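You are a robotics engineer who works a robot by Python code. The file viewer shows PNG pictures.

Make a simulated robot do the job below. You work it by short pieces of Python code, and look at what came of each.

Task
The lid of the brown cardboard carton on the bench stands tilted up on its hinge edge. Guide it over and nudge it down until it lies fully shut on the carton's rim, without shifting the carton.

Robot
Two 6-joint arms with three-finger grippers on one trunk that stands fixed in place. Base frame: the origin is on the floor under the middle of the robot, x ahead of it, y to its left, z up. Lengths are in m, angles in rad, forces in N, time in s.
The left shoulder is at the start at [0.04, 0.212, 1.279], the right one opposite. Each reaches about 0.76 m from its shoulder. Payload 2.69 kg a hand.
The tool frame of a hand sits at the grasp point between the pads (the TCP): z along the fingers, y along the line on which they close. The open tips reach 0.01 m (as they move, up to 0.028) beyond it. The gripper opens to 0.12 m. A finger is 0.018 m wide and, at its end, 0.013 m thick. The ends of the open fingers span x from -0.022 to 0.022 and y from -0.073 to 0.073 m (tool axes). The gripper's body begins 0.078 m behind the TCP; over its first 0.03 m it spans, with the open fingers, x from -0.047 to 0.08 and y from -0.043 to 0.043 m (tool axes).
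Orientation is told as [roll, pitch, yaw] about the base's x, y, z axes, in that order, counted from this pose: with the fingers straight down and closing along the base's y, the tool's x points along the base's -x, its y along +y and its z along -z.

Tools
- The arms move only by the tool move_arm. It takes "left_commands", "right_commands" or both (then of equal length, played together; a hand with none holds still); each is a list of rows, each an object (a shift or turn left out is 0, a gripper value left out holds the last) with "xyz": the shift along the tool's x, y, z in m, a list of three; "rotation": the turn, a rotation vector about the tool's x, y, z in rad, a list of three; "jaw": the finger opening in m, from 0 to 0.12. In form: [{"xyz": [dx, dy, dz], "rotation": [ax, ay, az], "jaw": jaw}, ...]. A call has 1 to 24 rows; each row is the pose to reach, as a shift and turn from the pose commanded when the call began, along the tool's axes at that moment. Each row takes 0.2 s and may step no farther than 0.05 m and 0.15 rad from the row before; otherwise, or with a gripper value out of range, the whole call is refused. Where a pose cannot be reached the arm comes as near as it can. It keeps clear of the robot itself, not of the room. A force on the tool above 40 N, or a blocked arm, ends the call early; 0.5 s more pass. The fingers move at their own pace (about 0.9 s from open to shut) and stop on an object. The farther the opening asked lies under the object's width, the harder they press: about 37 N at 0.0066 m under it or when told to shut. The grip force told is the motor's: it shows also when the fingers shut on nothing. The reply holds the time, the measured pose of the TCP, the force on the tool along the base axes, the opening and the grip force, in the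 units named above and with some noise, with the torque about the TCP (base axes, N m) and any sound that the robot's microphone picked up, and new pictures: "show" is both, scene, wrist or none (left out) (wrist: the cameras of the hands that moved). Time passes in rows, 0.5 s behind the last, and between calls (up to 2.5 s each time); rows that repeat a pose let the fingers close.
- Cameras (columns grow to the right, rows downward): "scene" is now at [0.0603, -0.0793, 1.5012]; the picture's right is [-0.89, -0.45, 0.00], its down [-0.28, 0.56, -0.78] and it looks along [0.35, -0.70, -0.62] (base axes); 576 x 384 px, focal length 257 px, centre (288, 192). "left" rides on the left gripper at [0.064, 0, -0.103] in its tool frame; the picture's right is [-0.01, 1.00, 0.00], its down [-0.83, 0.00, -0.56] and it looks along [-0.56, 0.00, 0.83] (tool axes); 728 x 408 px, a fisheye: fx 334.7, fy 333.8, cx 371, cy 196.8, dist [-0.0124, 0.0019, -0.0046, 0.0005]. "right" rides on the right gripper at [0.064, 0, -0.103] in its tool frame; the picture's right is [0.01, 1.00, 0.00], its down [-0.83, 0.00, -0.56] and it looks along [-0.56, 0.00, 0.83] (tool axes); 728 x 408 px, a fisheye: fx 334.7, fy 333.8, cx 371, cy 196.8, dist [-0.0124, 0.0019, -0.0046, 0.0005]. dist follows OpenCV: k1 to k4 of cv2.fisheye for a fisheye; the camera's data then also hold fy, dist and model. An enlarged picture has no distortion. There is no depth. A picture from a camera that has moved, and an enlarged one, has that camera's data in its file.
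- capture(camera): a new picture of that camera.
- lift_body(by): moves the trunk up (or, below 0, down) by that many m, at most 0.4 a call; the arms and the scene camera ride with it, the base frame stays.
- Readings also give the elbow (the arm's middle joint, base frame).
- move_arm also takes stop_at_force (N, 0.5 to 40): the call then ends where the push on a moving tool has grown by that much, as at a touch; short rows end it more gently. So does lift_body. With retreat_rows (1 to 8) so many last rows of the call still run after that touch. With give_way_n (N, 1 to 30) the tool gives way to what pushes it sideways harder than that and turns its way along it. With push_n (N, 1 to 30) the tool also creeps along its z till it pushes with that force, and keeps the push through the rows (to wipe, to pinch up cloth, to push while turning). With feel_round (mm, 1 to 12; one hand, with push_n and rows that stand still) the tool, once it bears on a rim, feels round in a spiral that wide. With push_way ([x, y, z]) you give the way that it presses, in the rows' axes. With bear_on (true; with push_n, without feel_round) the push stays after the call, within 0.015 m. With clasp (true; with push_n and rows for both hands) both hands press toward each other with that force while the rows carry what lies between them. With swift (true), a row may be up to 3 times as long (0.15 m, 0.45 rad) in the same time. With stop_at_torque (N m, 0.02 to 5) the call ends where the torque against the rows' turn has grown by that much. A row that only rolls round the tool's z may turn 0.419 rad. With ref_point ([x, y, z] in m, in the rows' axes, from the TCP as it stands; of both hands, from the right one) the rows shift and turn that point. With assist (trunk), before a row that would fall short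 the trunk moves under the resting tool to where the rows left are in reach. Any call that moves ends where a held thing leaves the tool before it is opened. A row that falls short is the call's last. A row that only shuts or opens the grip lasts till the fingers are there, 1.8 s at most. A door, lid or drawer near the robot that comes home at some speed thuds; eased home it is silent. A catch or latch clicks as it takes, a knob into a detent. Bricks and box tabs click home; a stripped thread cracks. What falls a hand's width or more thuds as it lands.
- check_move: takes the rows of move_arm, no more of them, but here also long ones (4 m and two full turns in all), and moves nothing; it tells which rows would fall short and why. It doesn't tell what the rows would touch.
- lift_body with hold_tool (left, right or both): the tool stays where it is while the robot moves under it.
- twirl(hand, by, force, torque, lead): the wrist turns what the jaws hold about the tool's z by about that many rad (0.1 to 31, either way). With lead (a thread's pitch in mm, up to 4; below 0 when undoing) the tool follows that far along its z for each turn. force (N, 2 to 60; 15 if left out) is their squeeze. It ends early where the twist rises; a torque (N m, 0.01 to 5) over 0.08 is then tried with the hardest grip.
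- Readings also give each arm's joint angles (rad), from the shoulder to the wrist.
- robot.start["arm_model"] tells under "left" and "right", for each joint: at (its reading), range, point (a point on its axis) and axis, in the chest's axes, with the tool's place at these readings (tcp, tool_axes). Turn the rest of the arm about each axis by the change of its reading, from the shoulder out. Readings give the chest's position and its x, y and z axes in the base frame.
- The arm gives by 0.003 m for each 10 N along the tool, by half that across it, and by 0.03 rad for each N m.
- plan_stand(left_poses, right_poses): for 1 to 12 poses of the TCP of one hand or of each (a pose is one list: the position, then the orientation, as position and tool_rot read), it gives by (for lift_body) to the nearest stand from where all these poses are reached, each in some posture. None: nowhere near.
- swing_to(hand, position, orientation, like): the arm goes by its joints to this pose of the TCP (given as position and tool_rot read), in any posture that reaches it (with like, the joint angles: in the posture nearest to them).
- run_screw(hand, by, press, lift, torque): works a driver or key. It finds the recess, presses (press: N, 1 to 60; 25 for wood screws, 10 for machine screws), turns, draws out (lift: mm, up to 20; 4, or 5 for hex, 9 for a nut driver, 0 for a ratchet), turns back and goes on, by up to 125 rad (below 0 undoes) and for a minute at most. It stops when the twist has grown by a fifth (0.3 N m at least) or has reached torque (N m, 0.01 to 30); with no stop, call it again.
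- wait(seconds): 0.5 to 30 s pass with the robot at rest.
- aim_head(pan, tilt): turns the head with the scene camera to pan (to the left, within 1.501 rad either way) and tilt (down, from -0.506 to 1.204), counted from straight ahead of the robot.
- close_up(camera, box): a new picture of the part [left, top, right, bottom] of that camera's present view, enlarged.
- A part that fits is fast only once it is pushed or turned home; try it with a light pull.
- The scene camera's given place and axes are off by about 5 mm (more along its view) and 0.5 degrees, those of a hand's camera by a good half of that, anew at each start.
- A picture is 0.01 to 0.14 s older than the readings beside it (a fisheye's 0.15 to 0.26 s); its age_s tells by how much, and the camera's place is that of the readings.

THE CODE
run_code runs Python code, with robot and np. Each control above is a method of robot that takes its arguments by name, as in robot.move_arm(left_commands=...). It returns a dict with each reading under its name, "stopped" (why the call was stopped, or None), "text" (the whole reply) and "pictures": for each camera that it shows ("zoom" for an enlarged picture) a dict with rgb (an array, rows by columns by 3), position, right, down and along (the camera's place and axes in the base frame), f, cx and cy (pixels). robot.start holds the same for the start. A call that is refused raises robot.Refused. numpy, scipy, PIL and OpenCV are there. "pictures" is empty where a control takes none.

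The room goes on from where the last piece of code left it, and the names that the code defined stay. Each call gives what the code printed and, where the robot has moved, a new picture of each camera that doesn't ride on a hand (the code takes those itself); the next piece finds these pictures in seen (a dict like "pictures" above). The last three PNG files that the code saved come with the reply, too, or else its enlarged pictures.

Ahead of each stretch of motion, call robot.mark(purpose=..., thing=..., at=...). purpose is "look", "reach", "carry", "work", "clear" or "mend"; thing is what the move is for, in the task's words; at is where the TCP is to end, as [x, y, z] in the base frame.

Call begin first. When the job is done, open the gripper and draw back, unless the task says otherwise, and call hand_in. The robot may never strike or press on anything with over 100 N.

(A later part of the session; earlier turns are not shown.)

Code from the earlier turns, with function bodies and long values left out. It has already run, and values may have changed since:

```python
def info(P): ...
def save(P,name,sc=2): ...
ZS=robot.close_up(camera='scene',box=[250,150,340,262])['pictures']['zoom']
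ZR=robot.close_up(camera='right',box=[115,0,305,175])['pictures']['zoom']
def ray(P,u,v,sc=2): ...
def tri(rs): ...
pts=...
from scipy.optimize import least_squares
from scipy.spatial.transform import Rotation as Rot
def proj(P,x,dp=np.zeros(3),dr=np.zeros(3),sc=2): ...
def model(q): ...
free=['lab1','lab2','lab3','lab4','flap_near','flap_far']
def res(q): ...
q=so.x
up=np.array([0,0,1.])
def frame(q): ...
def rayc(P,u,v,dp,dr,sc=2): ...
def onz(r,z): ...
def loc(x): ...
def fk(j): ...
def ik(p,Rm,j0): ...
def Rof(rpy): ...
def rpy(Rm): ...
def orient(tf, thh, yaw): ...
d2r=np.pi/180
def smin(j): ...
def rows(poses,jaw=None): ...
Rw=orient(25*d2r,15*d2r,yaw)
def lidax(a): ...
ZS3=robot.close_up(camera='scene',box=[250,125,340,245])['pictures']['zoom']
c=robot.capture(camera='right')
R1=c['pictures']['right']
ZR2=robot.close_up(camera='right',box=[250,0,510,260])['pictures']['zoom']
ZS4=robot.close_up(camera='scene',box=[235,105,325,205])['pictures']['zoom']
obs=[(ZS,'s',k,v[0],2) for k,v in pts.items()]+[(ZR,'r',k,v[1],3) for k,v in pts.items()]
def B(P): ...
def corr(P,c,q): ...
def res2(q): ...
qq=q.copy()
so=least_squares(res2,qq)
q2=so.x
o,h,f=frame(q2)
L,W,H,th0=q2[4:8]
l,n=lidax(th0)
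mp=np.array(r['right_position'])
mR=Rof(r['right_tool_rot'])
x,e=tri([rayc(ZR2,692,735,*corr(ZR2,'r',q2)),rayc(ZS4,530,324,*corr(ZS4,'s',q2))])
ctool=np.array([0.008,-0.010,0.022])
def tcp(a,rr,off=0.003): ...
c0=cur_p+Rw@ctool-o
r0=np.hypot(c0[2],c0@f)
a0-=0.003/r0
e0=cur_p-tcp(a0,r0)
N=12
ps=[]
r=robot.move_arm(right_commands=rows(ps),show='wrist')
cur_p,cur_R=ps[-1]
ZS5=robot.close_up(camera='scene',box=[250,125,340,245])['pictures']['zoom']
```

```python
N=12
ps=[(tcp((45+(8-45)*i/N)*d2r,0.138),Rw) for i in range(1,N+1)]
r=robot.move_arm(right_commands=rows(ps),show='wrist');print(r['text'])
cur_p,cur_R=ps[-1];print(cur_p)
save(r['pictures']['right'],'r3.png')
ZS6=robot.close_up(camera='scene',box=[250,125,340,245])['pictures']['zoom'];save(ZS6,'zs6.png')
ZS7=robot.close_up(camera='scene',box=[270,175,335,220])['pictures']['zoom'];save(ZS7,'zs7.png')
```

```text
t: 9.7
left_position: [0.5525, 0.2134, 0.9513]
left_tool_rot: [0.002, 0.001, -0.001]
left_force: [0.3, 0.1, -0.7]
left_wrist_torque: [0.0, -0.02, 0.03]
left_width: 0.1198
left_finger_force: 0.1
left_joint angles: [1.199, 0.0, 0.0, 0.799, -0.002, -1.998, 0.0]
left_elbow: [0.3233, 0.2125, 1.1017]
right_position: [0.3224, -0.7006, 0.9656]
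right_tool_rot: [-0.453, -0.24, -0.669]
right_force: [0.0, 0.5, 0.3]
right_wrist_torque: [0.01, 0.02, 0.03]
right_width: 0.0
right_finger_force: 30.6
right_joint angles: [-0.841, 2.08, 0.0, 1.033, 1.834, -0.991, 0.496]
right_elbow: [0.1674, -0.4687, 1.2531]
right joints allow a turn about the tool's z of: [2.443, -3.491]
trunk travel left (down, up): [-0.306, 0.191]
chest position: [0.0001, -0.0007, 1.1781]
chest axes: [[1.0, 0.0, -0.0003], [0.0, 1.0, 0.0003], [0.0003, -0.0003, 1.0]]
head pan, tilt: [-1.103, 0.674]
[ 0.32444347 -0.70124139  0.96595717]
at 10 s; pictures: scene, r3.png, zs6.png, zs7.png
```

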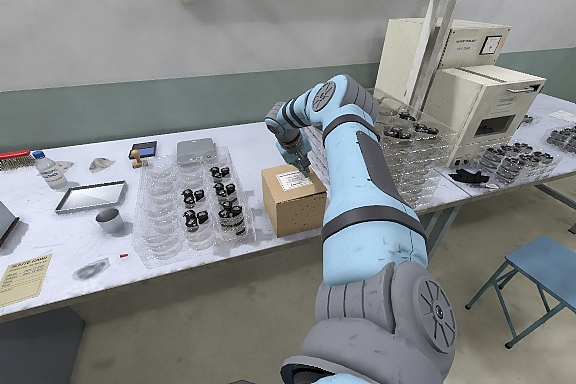

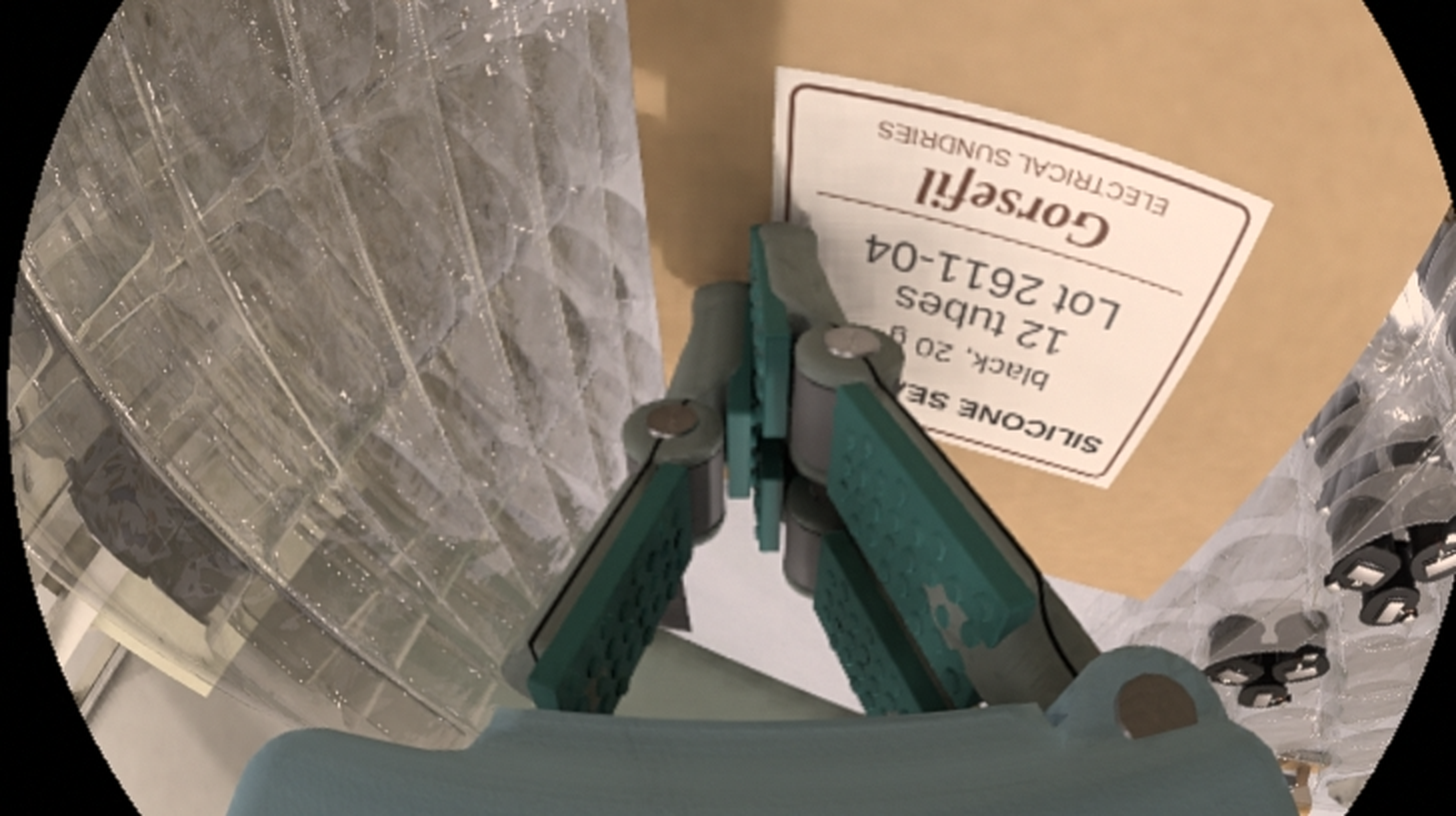

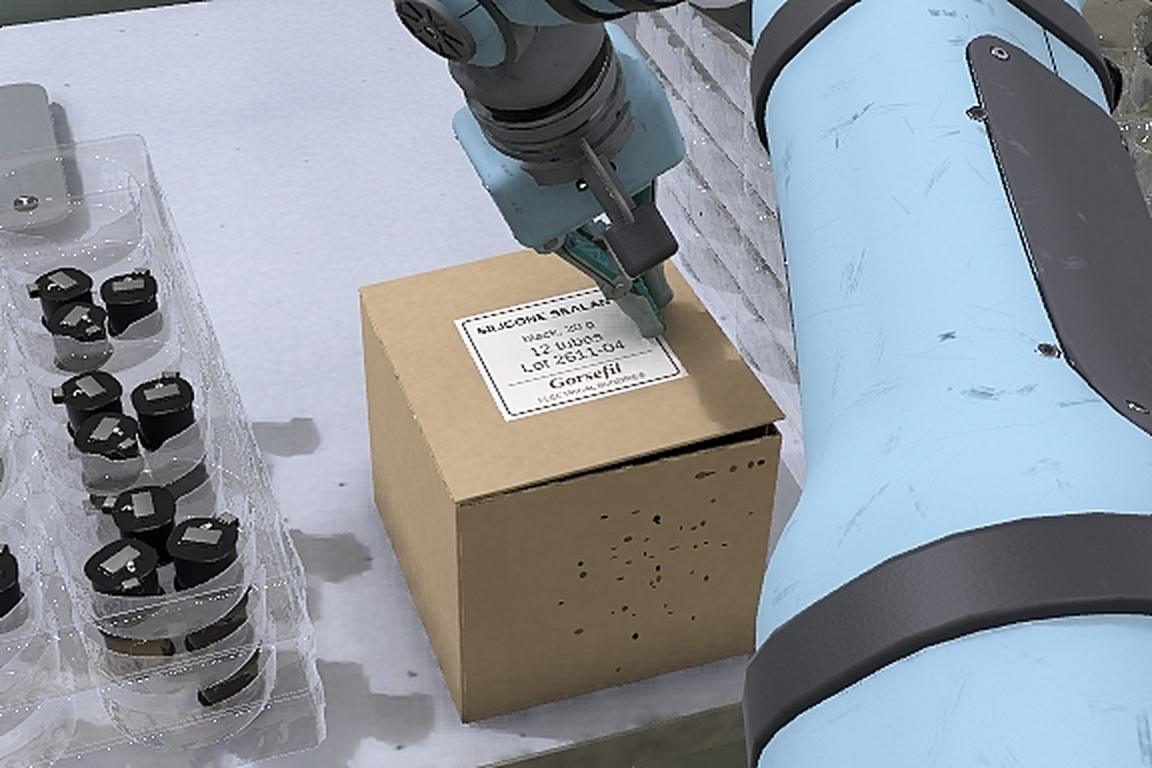

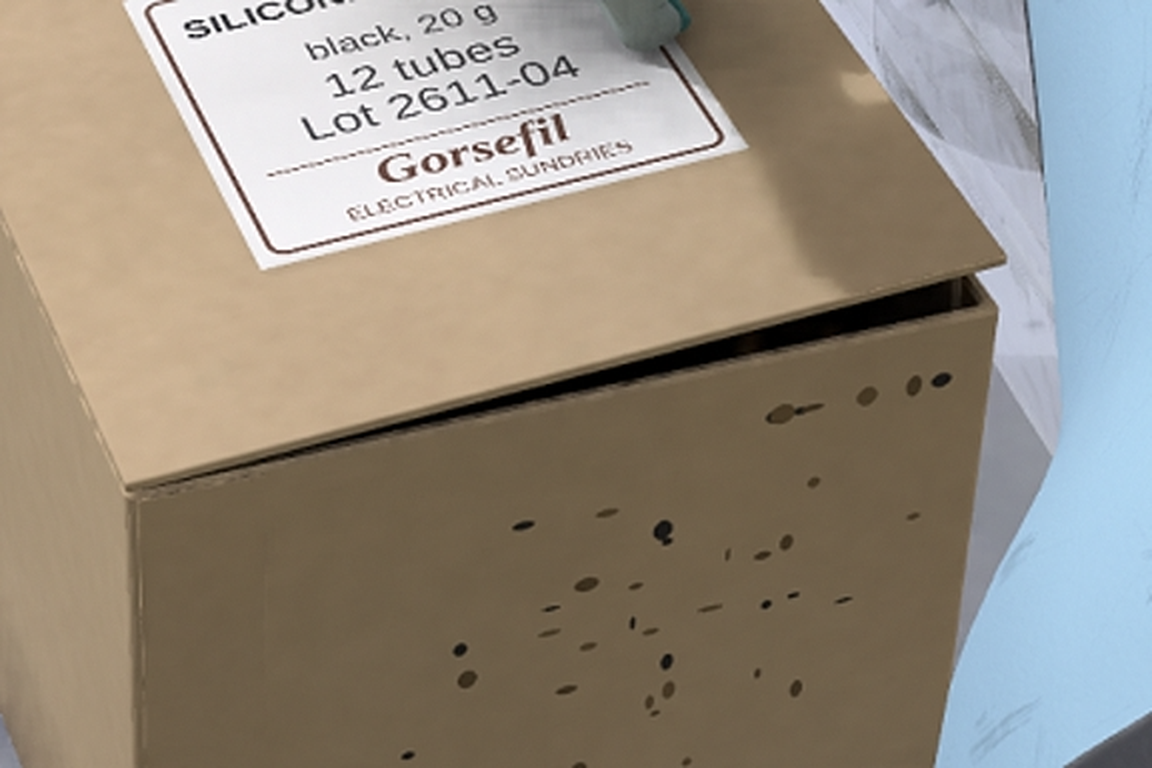

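```python
ds=[0.002,0.004,0.0055,0.007,0.008,0.009,0.010,0.011,0.012,0.013]
ps=[(cur_p-up*d+f*0.0004*min(1,d/0.009),Rw) for d in ds]
r=robot.move_arm(right_commands=rows(ps),stop_at_force=6,show='wrist');print(r['text'])
print(r['stopped'],ps[-1][0])
ZS8=robot.close_up(camera='scene',box=[250,125,340,245])['pictures']['zoom'];save(ZS8,'zs8.png')
ZS9=robot.close_up(camera='scene',box=[270,175,335,220])['pictures']['zoom'];save(ZS9,'zs9.png')
```

```text
t: 12.2
left_position: [0.5521, 0.2139, 0.9514]
left_tool_rot: [0.0, 0.001, -0.001]
left_force: [0.7, -0.3, -0.2]
left_wrist_torque: [-0.01, -0.01, 0.02]
left_width: 0.1198
left_finger_force: 0.0
left_joint angles: [1.199, 0.0, 0.0, 0.798, 0.0, -1.998, 0.0]
left_elbow: [0.3233, 0.2125, 1.1017]
right_position: [0.3217, -0.7002, 0.9575]
right_tool_rot: [-0.453, -0.239, -0.666]
right_force: [-0.3, -0.3, 2.7]
right_wrist_torque: [0.01, 0.04, 0.03]
right_width: 0.0
right_finger_force: 30.7
right_joint angles: [-0.873, 2.082, 0.0, 1.028, 1.848, -0.967, 0.499]
right_elbow: [0.169, -0.4694, 1.2508]
right joints allow a turn about the tool's z of: [2.443, -3.491]
trunk travel left (down, up): [-0.306, 0.191]
chest position: [-0.0004, -0.0001, 1.1781]
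chest axes: [[1.0, 0.0, 0.0001], [0.0, 1.0, -0.0002], [-0.0001, 0.0002, 1.0]]
head pan, tilt: [-1.103, 0.674]
stopped in row 10 (right hand): the force on the tool changed by as much as was asked; the commanded pose now lies on the row's line, as far along as the tool got
stopped in row 10 (right hand): the force on the tool changed by as much as was asked; the commanded pose now lies on the row's line, as far along as the tool got [ 0.32416275 -0.70152634  0.95295717]
at 12 s; pictures: scene, zs8.png, zs9.png
```

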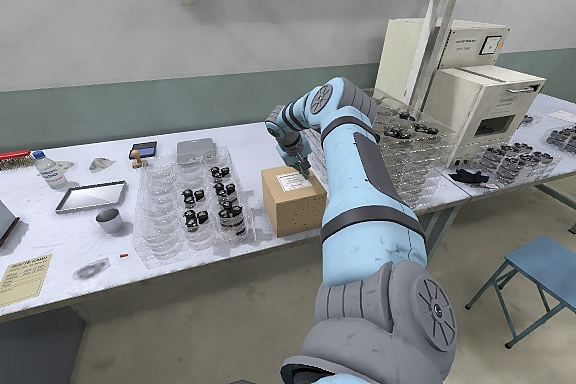

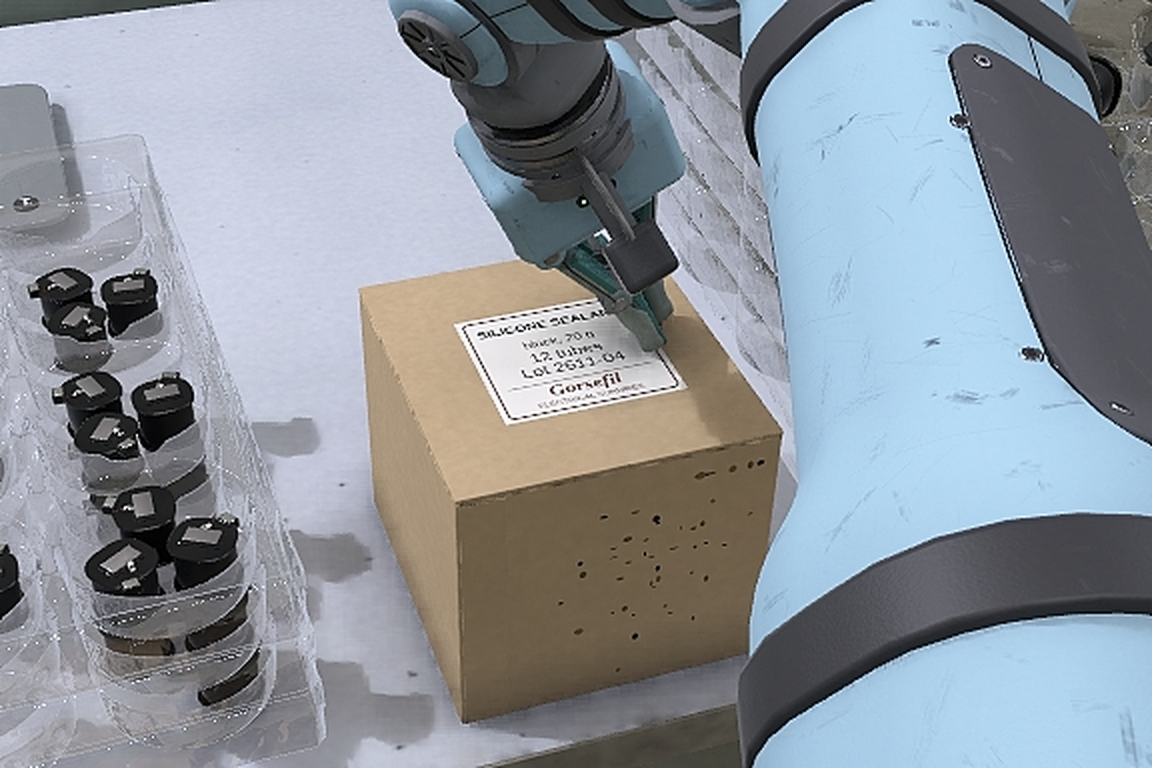

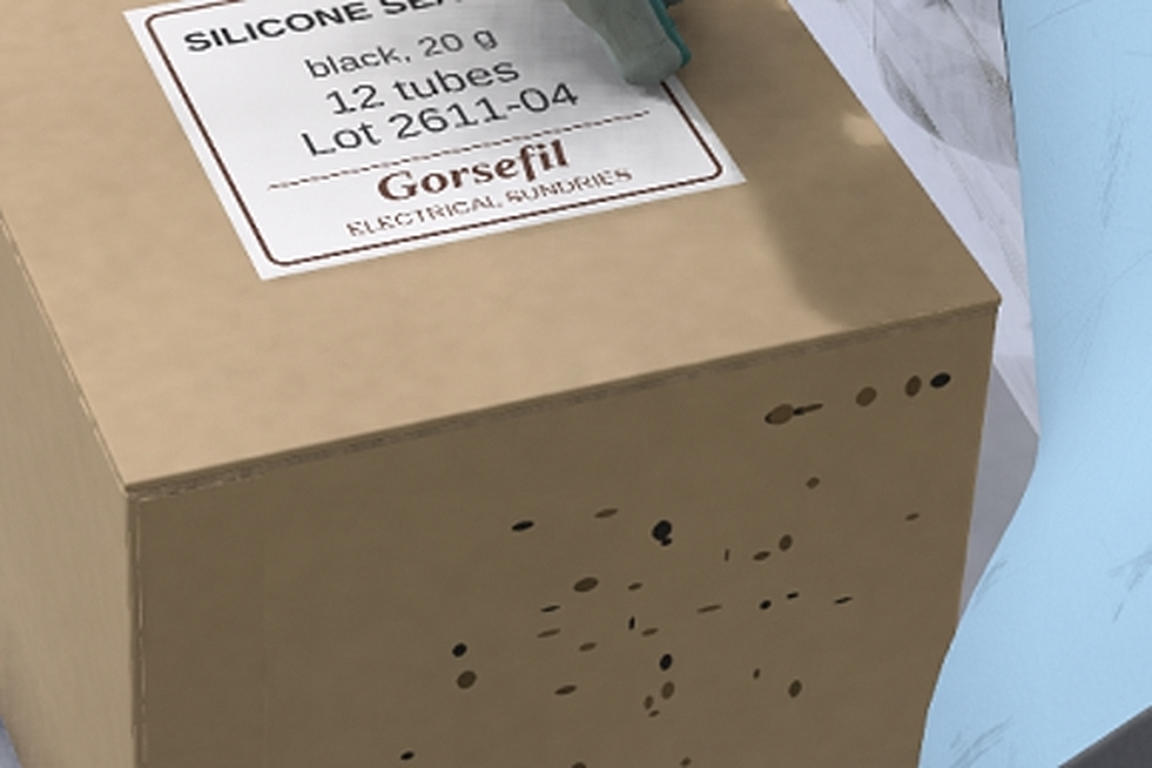

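```python
cur_p=np.array([0.3242,-0.7014,0.957]);cur_R=Rw
end=cur_p+up*0.16-f*0.09-h*0.06
N=9;ps=[]
for i in range(1,N+1):
    t=i/N;s_=t*t*(3-2*t)
    ps.append((cur_p+up*0.16*s_+(-f*0.09-h*0.06)*s_**1.6,Rw))
rw=rows(ps)
for x in rw[3:]:x['jaw']=0.12
c=robot.check_move(right_commands=rw);print(c['text'])
if 'every row' in c['text']:
    robot.mark(purpose='clear',thing='lid of the brown cardboard carton',at=end.tolist())
    r=robot.move_arm(right_commands=rw,show='wrist');print(r['text'])
    save(r['pictures']['right'],'r4.png')
    ZS10=robot.close_up(camera='scene',box=[250,125,340,245])['pictures']['zoom'];save(ZS10,'zs10.png')
    ZS11=robot.close_up(camera='scene',box=[270,175,335,220])['pictures']['zoom'];save(ZS11,'zs11.png')
```

```text
every row is in reach
t: 14.3
left_position: [0.5523, 0.2135, 0.9514]
left_tool_rot: [0.002, 0.001, -0.001]
left_force: [0.2, 0.2, 0.2]
left_wrist_torque: [-0.03, 0.01, -0.01]
left_width: 0.1198
left_finger_force: 0.0
left_joint angles: [1.199, 0.0, 0.0, 0.798, -0.002, -1.998, 0.0]
left_elbow: [0.3233, 0.2125, 1.1017]
right_position: [0.3426, -0.594, 1.1174]
right_tool_rot: [-0.451, -0.243, -0.664]
right_force: [0.0, -0.6, -0.1]
right_wrist_torque: [0.04, -0.02, 0.01]
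right_width: 0.12
right_finger_force: 0.0
right_joint angles: [-0.358, 2.276, 0.0, 1.388, 1.803, -1.395, 0.686]
right_elbow: [0.1322, -0.4363, 1.3506]
right joints allow a turn about the tool's z of: [2.269, -3.665]
trunk travel left (down, up): [-0.306, 0.191]
chest position: [-0.0002, -0.0005, 1.1781]
chest axes: [[1.0, -0.0001, -0.0001], [0.0001, 1.0, 0.0002], [0.0001, -0.0002, 1.0]]
head pan, tilt: [-1.103, 0.674]
at 14 s; pictures: scene, r4.png, zs10.png, zs11.png
```

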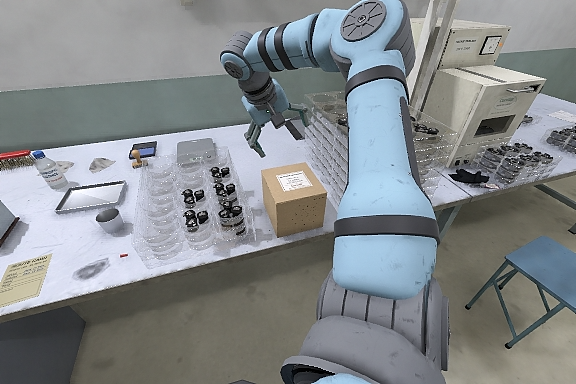

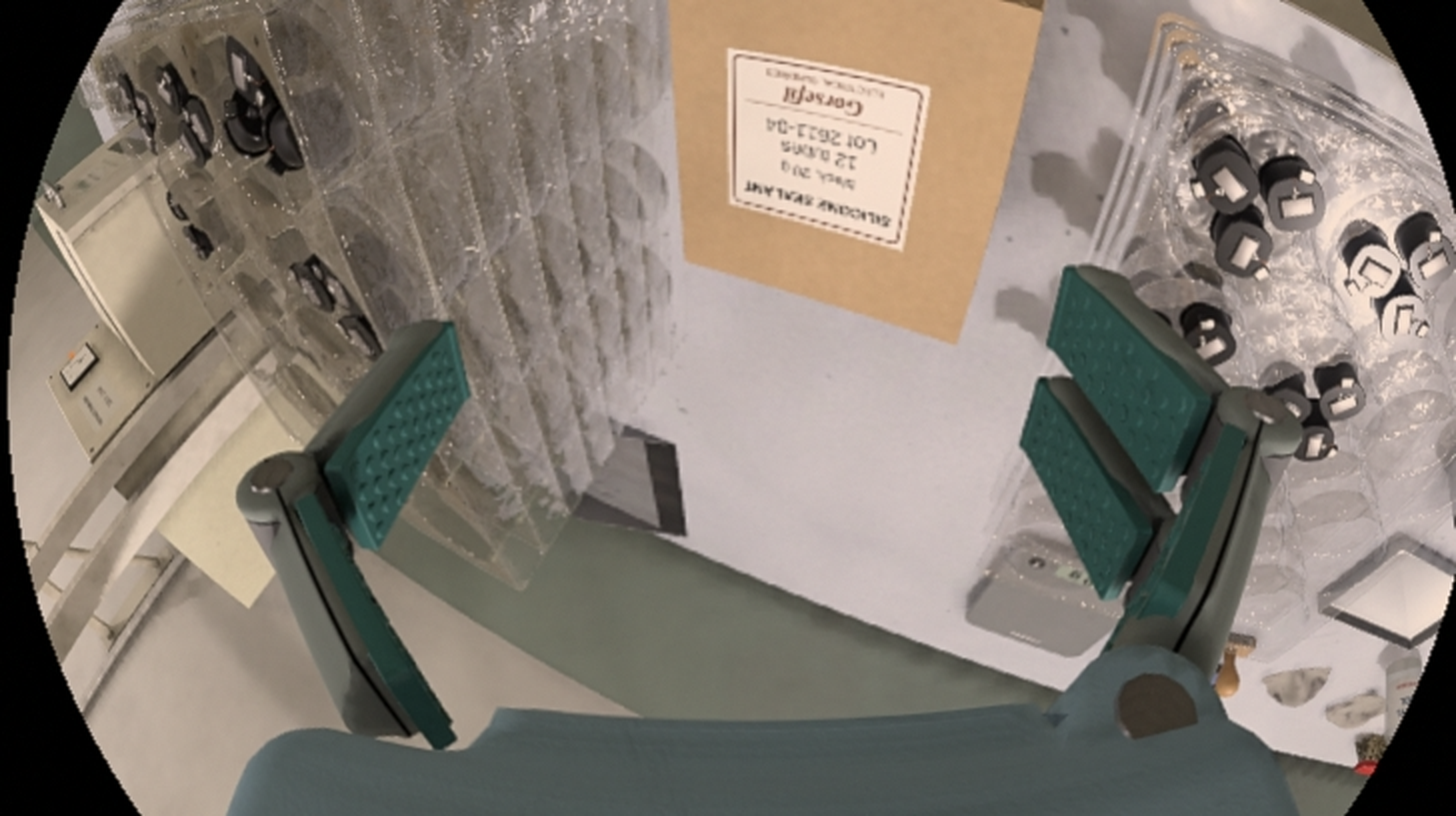

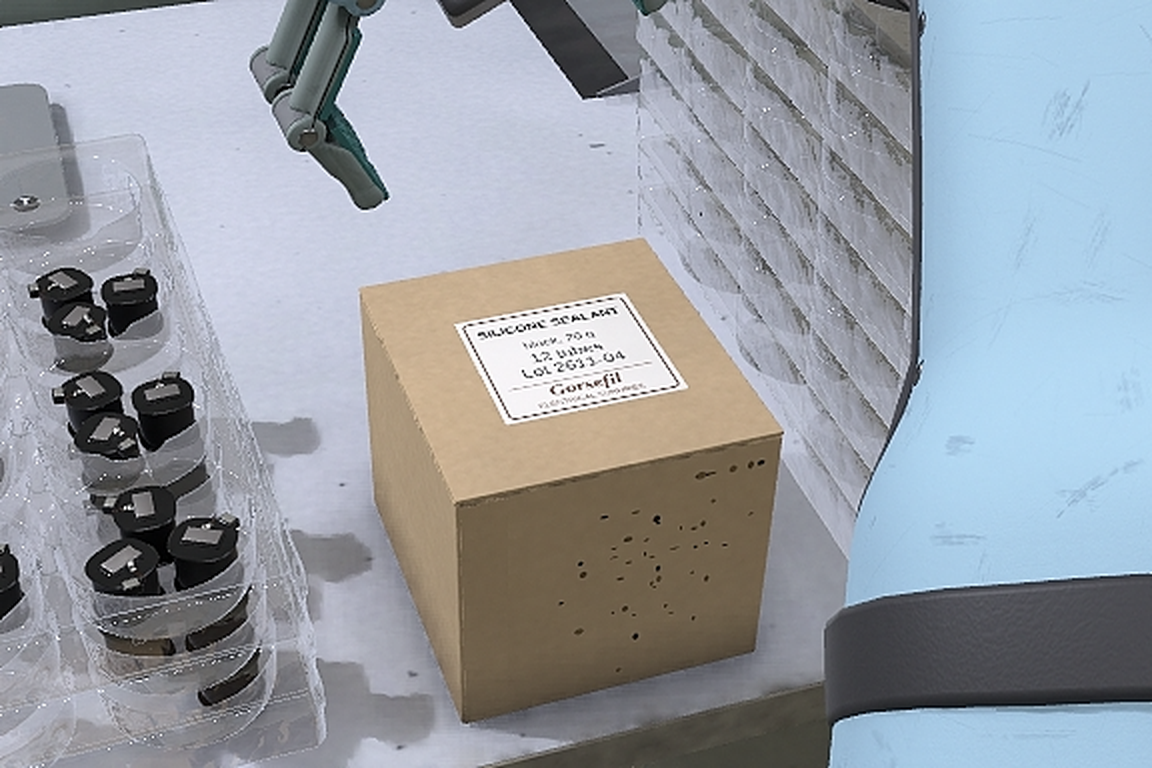

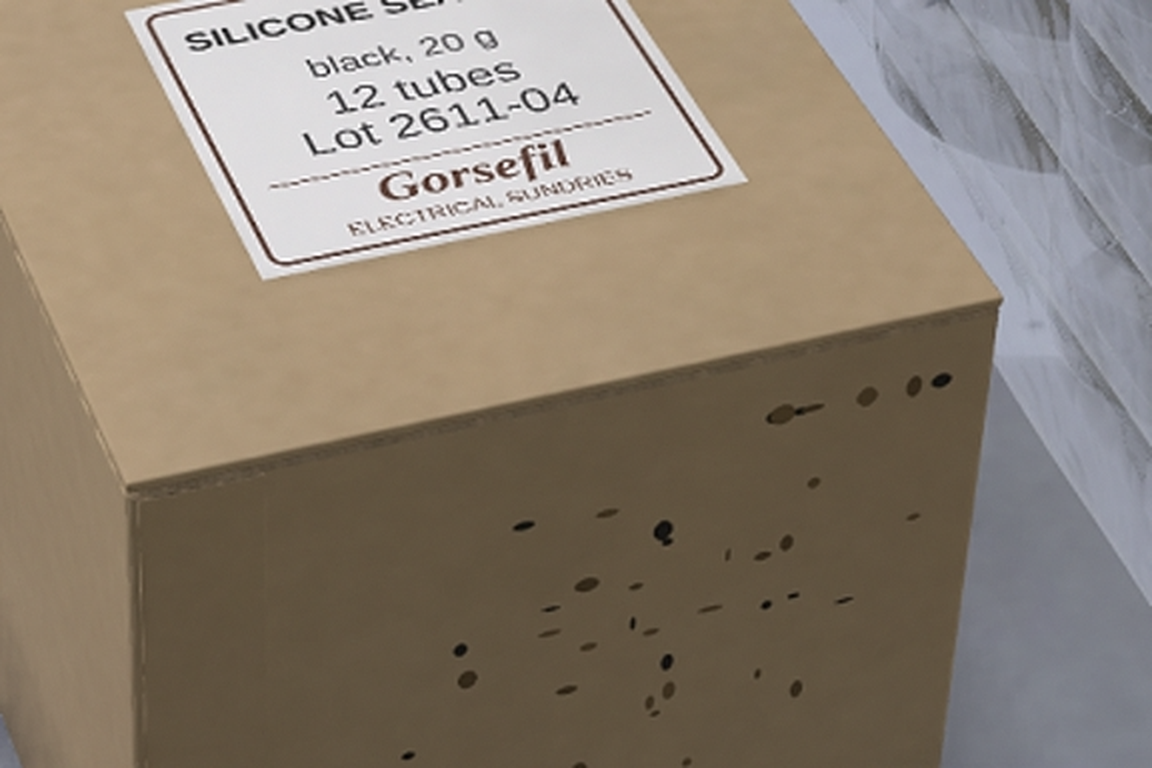

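Request:
hand_in()

```text
Handed in.
```

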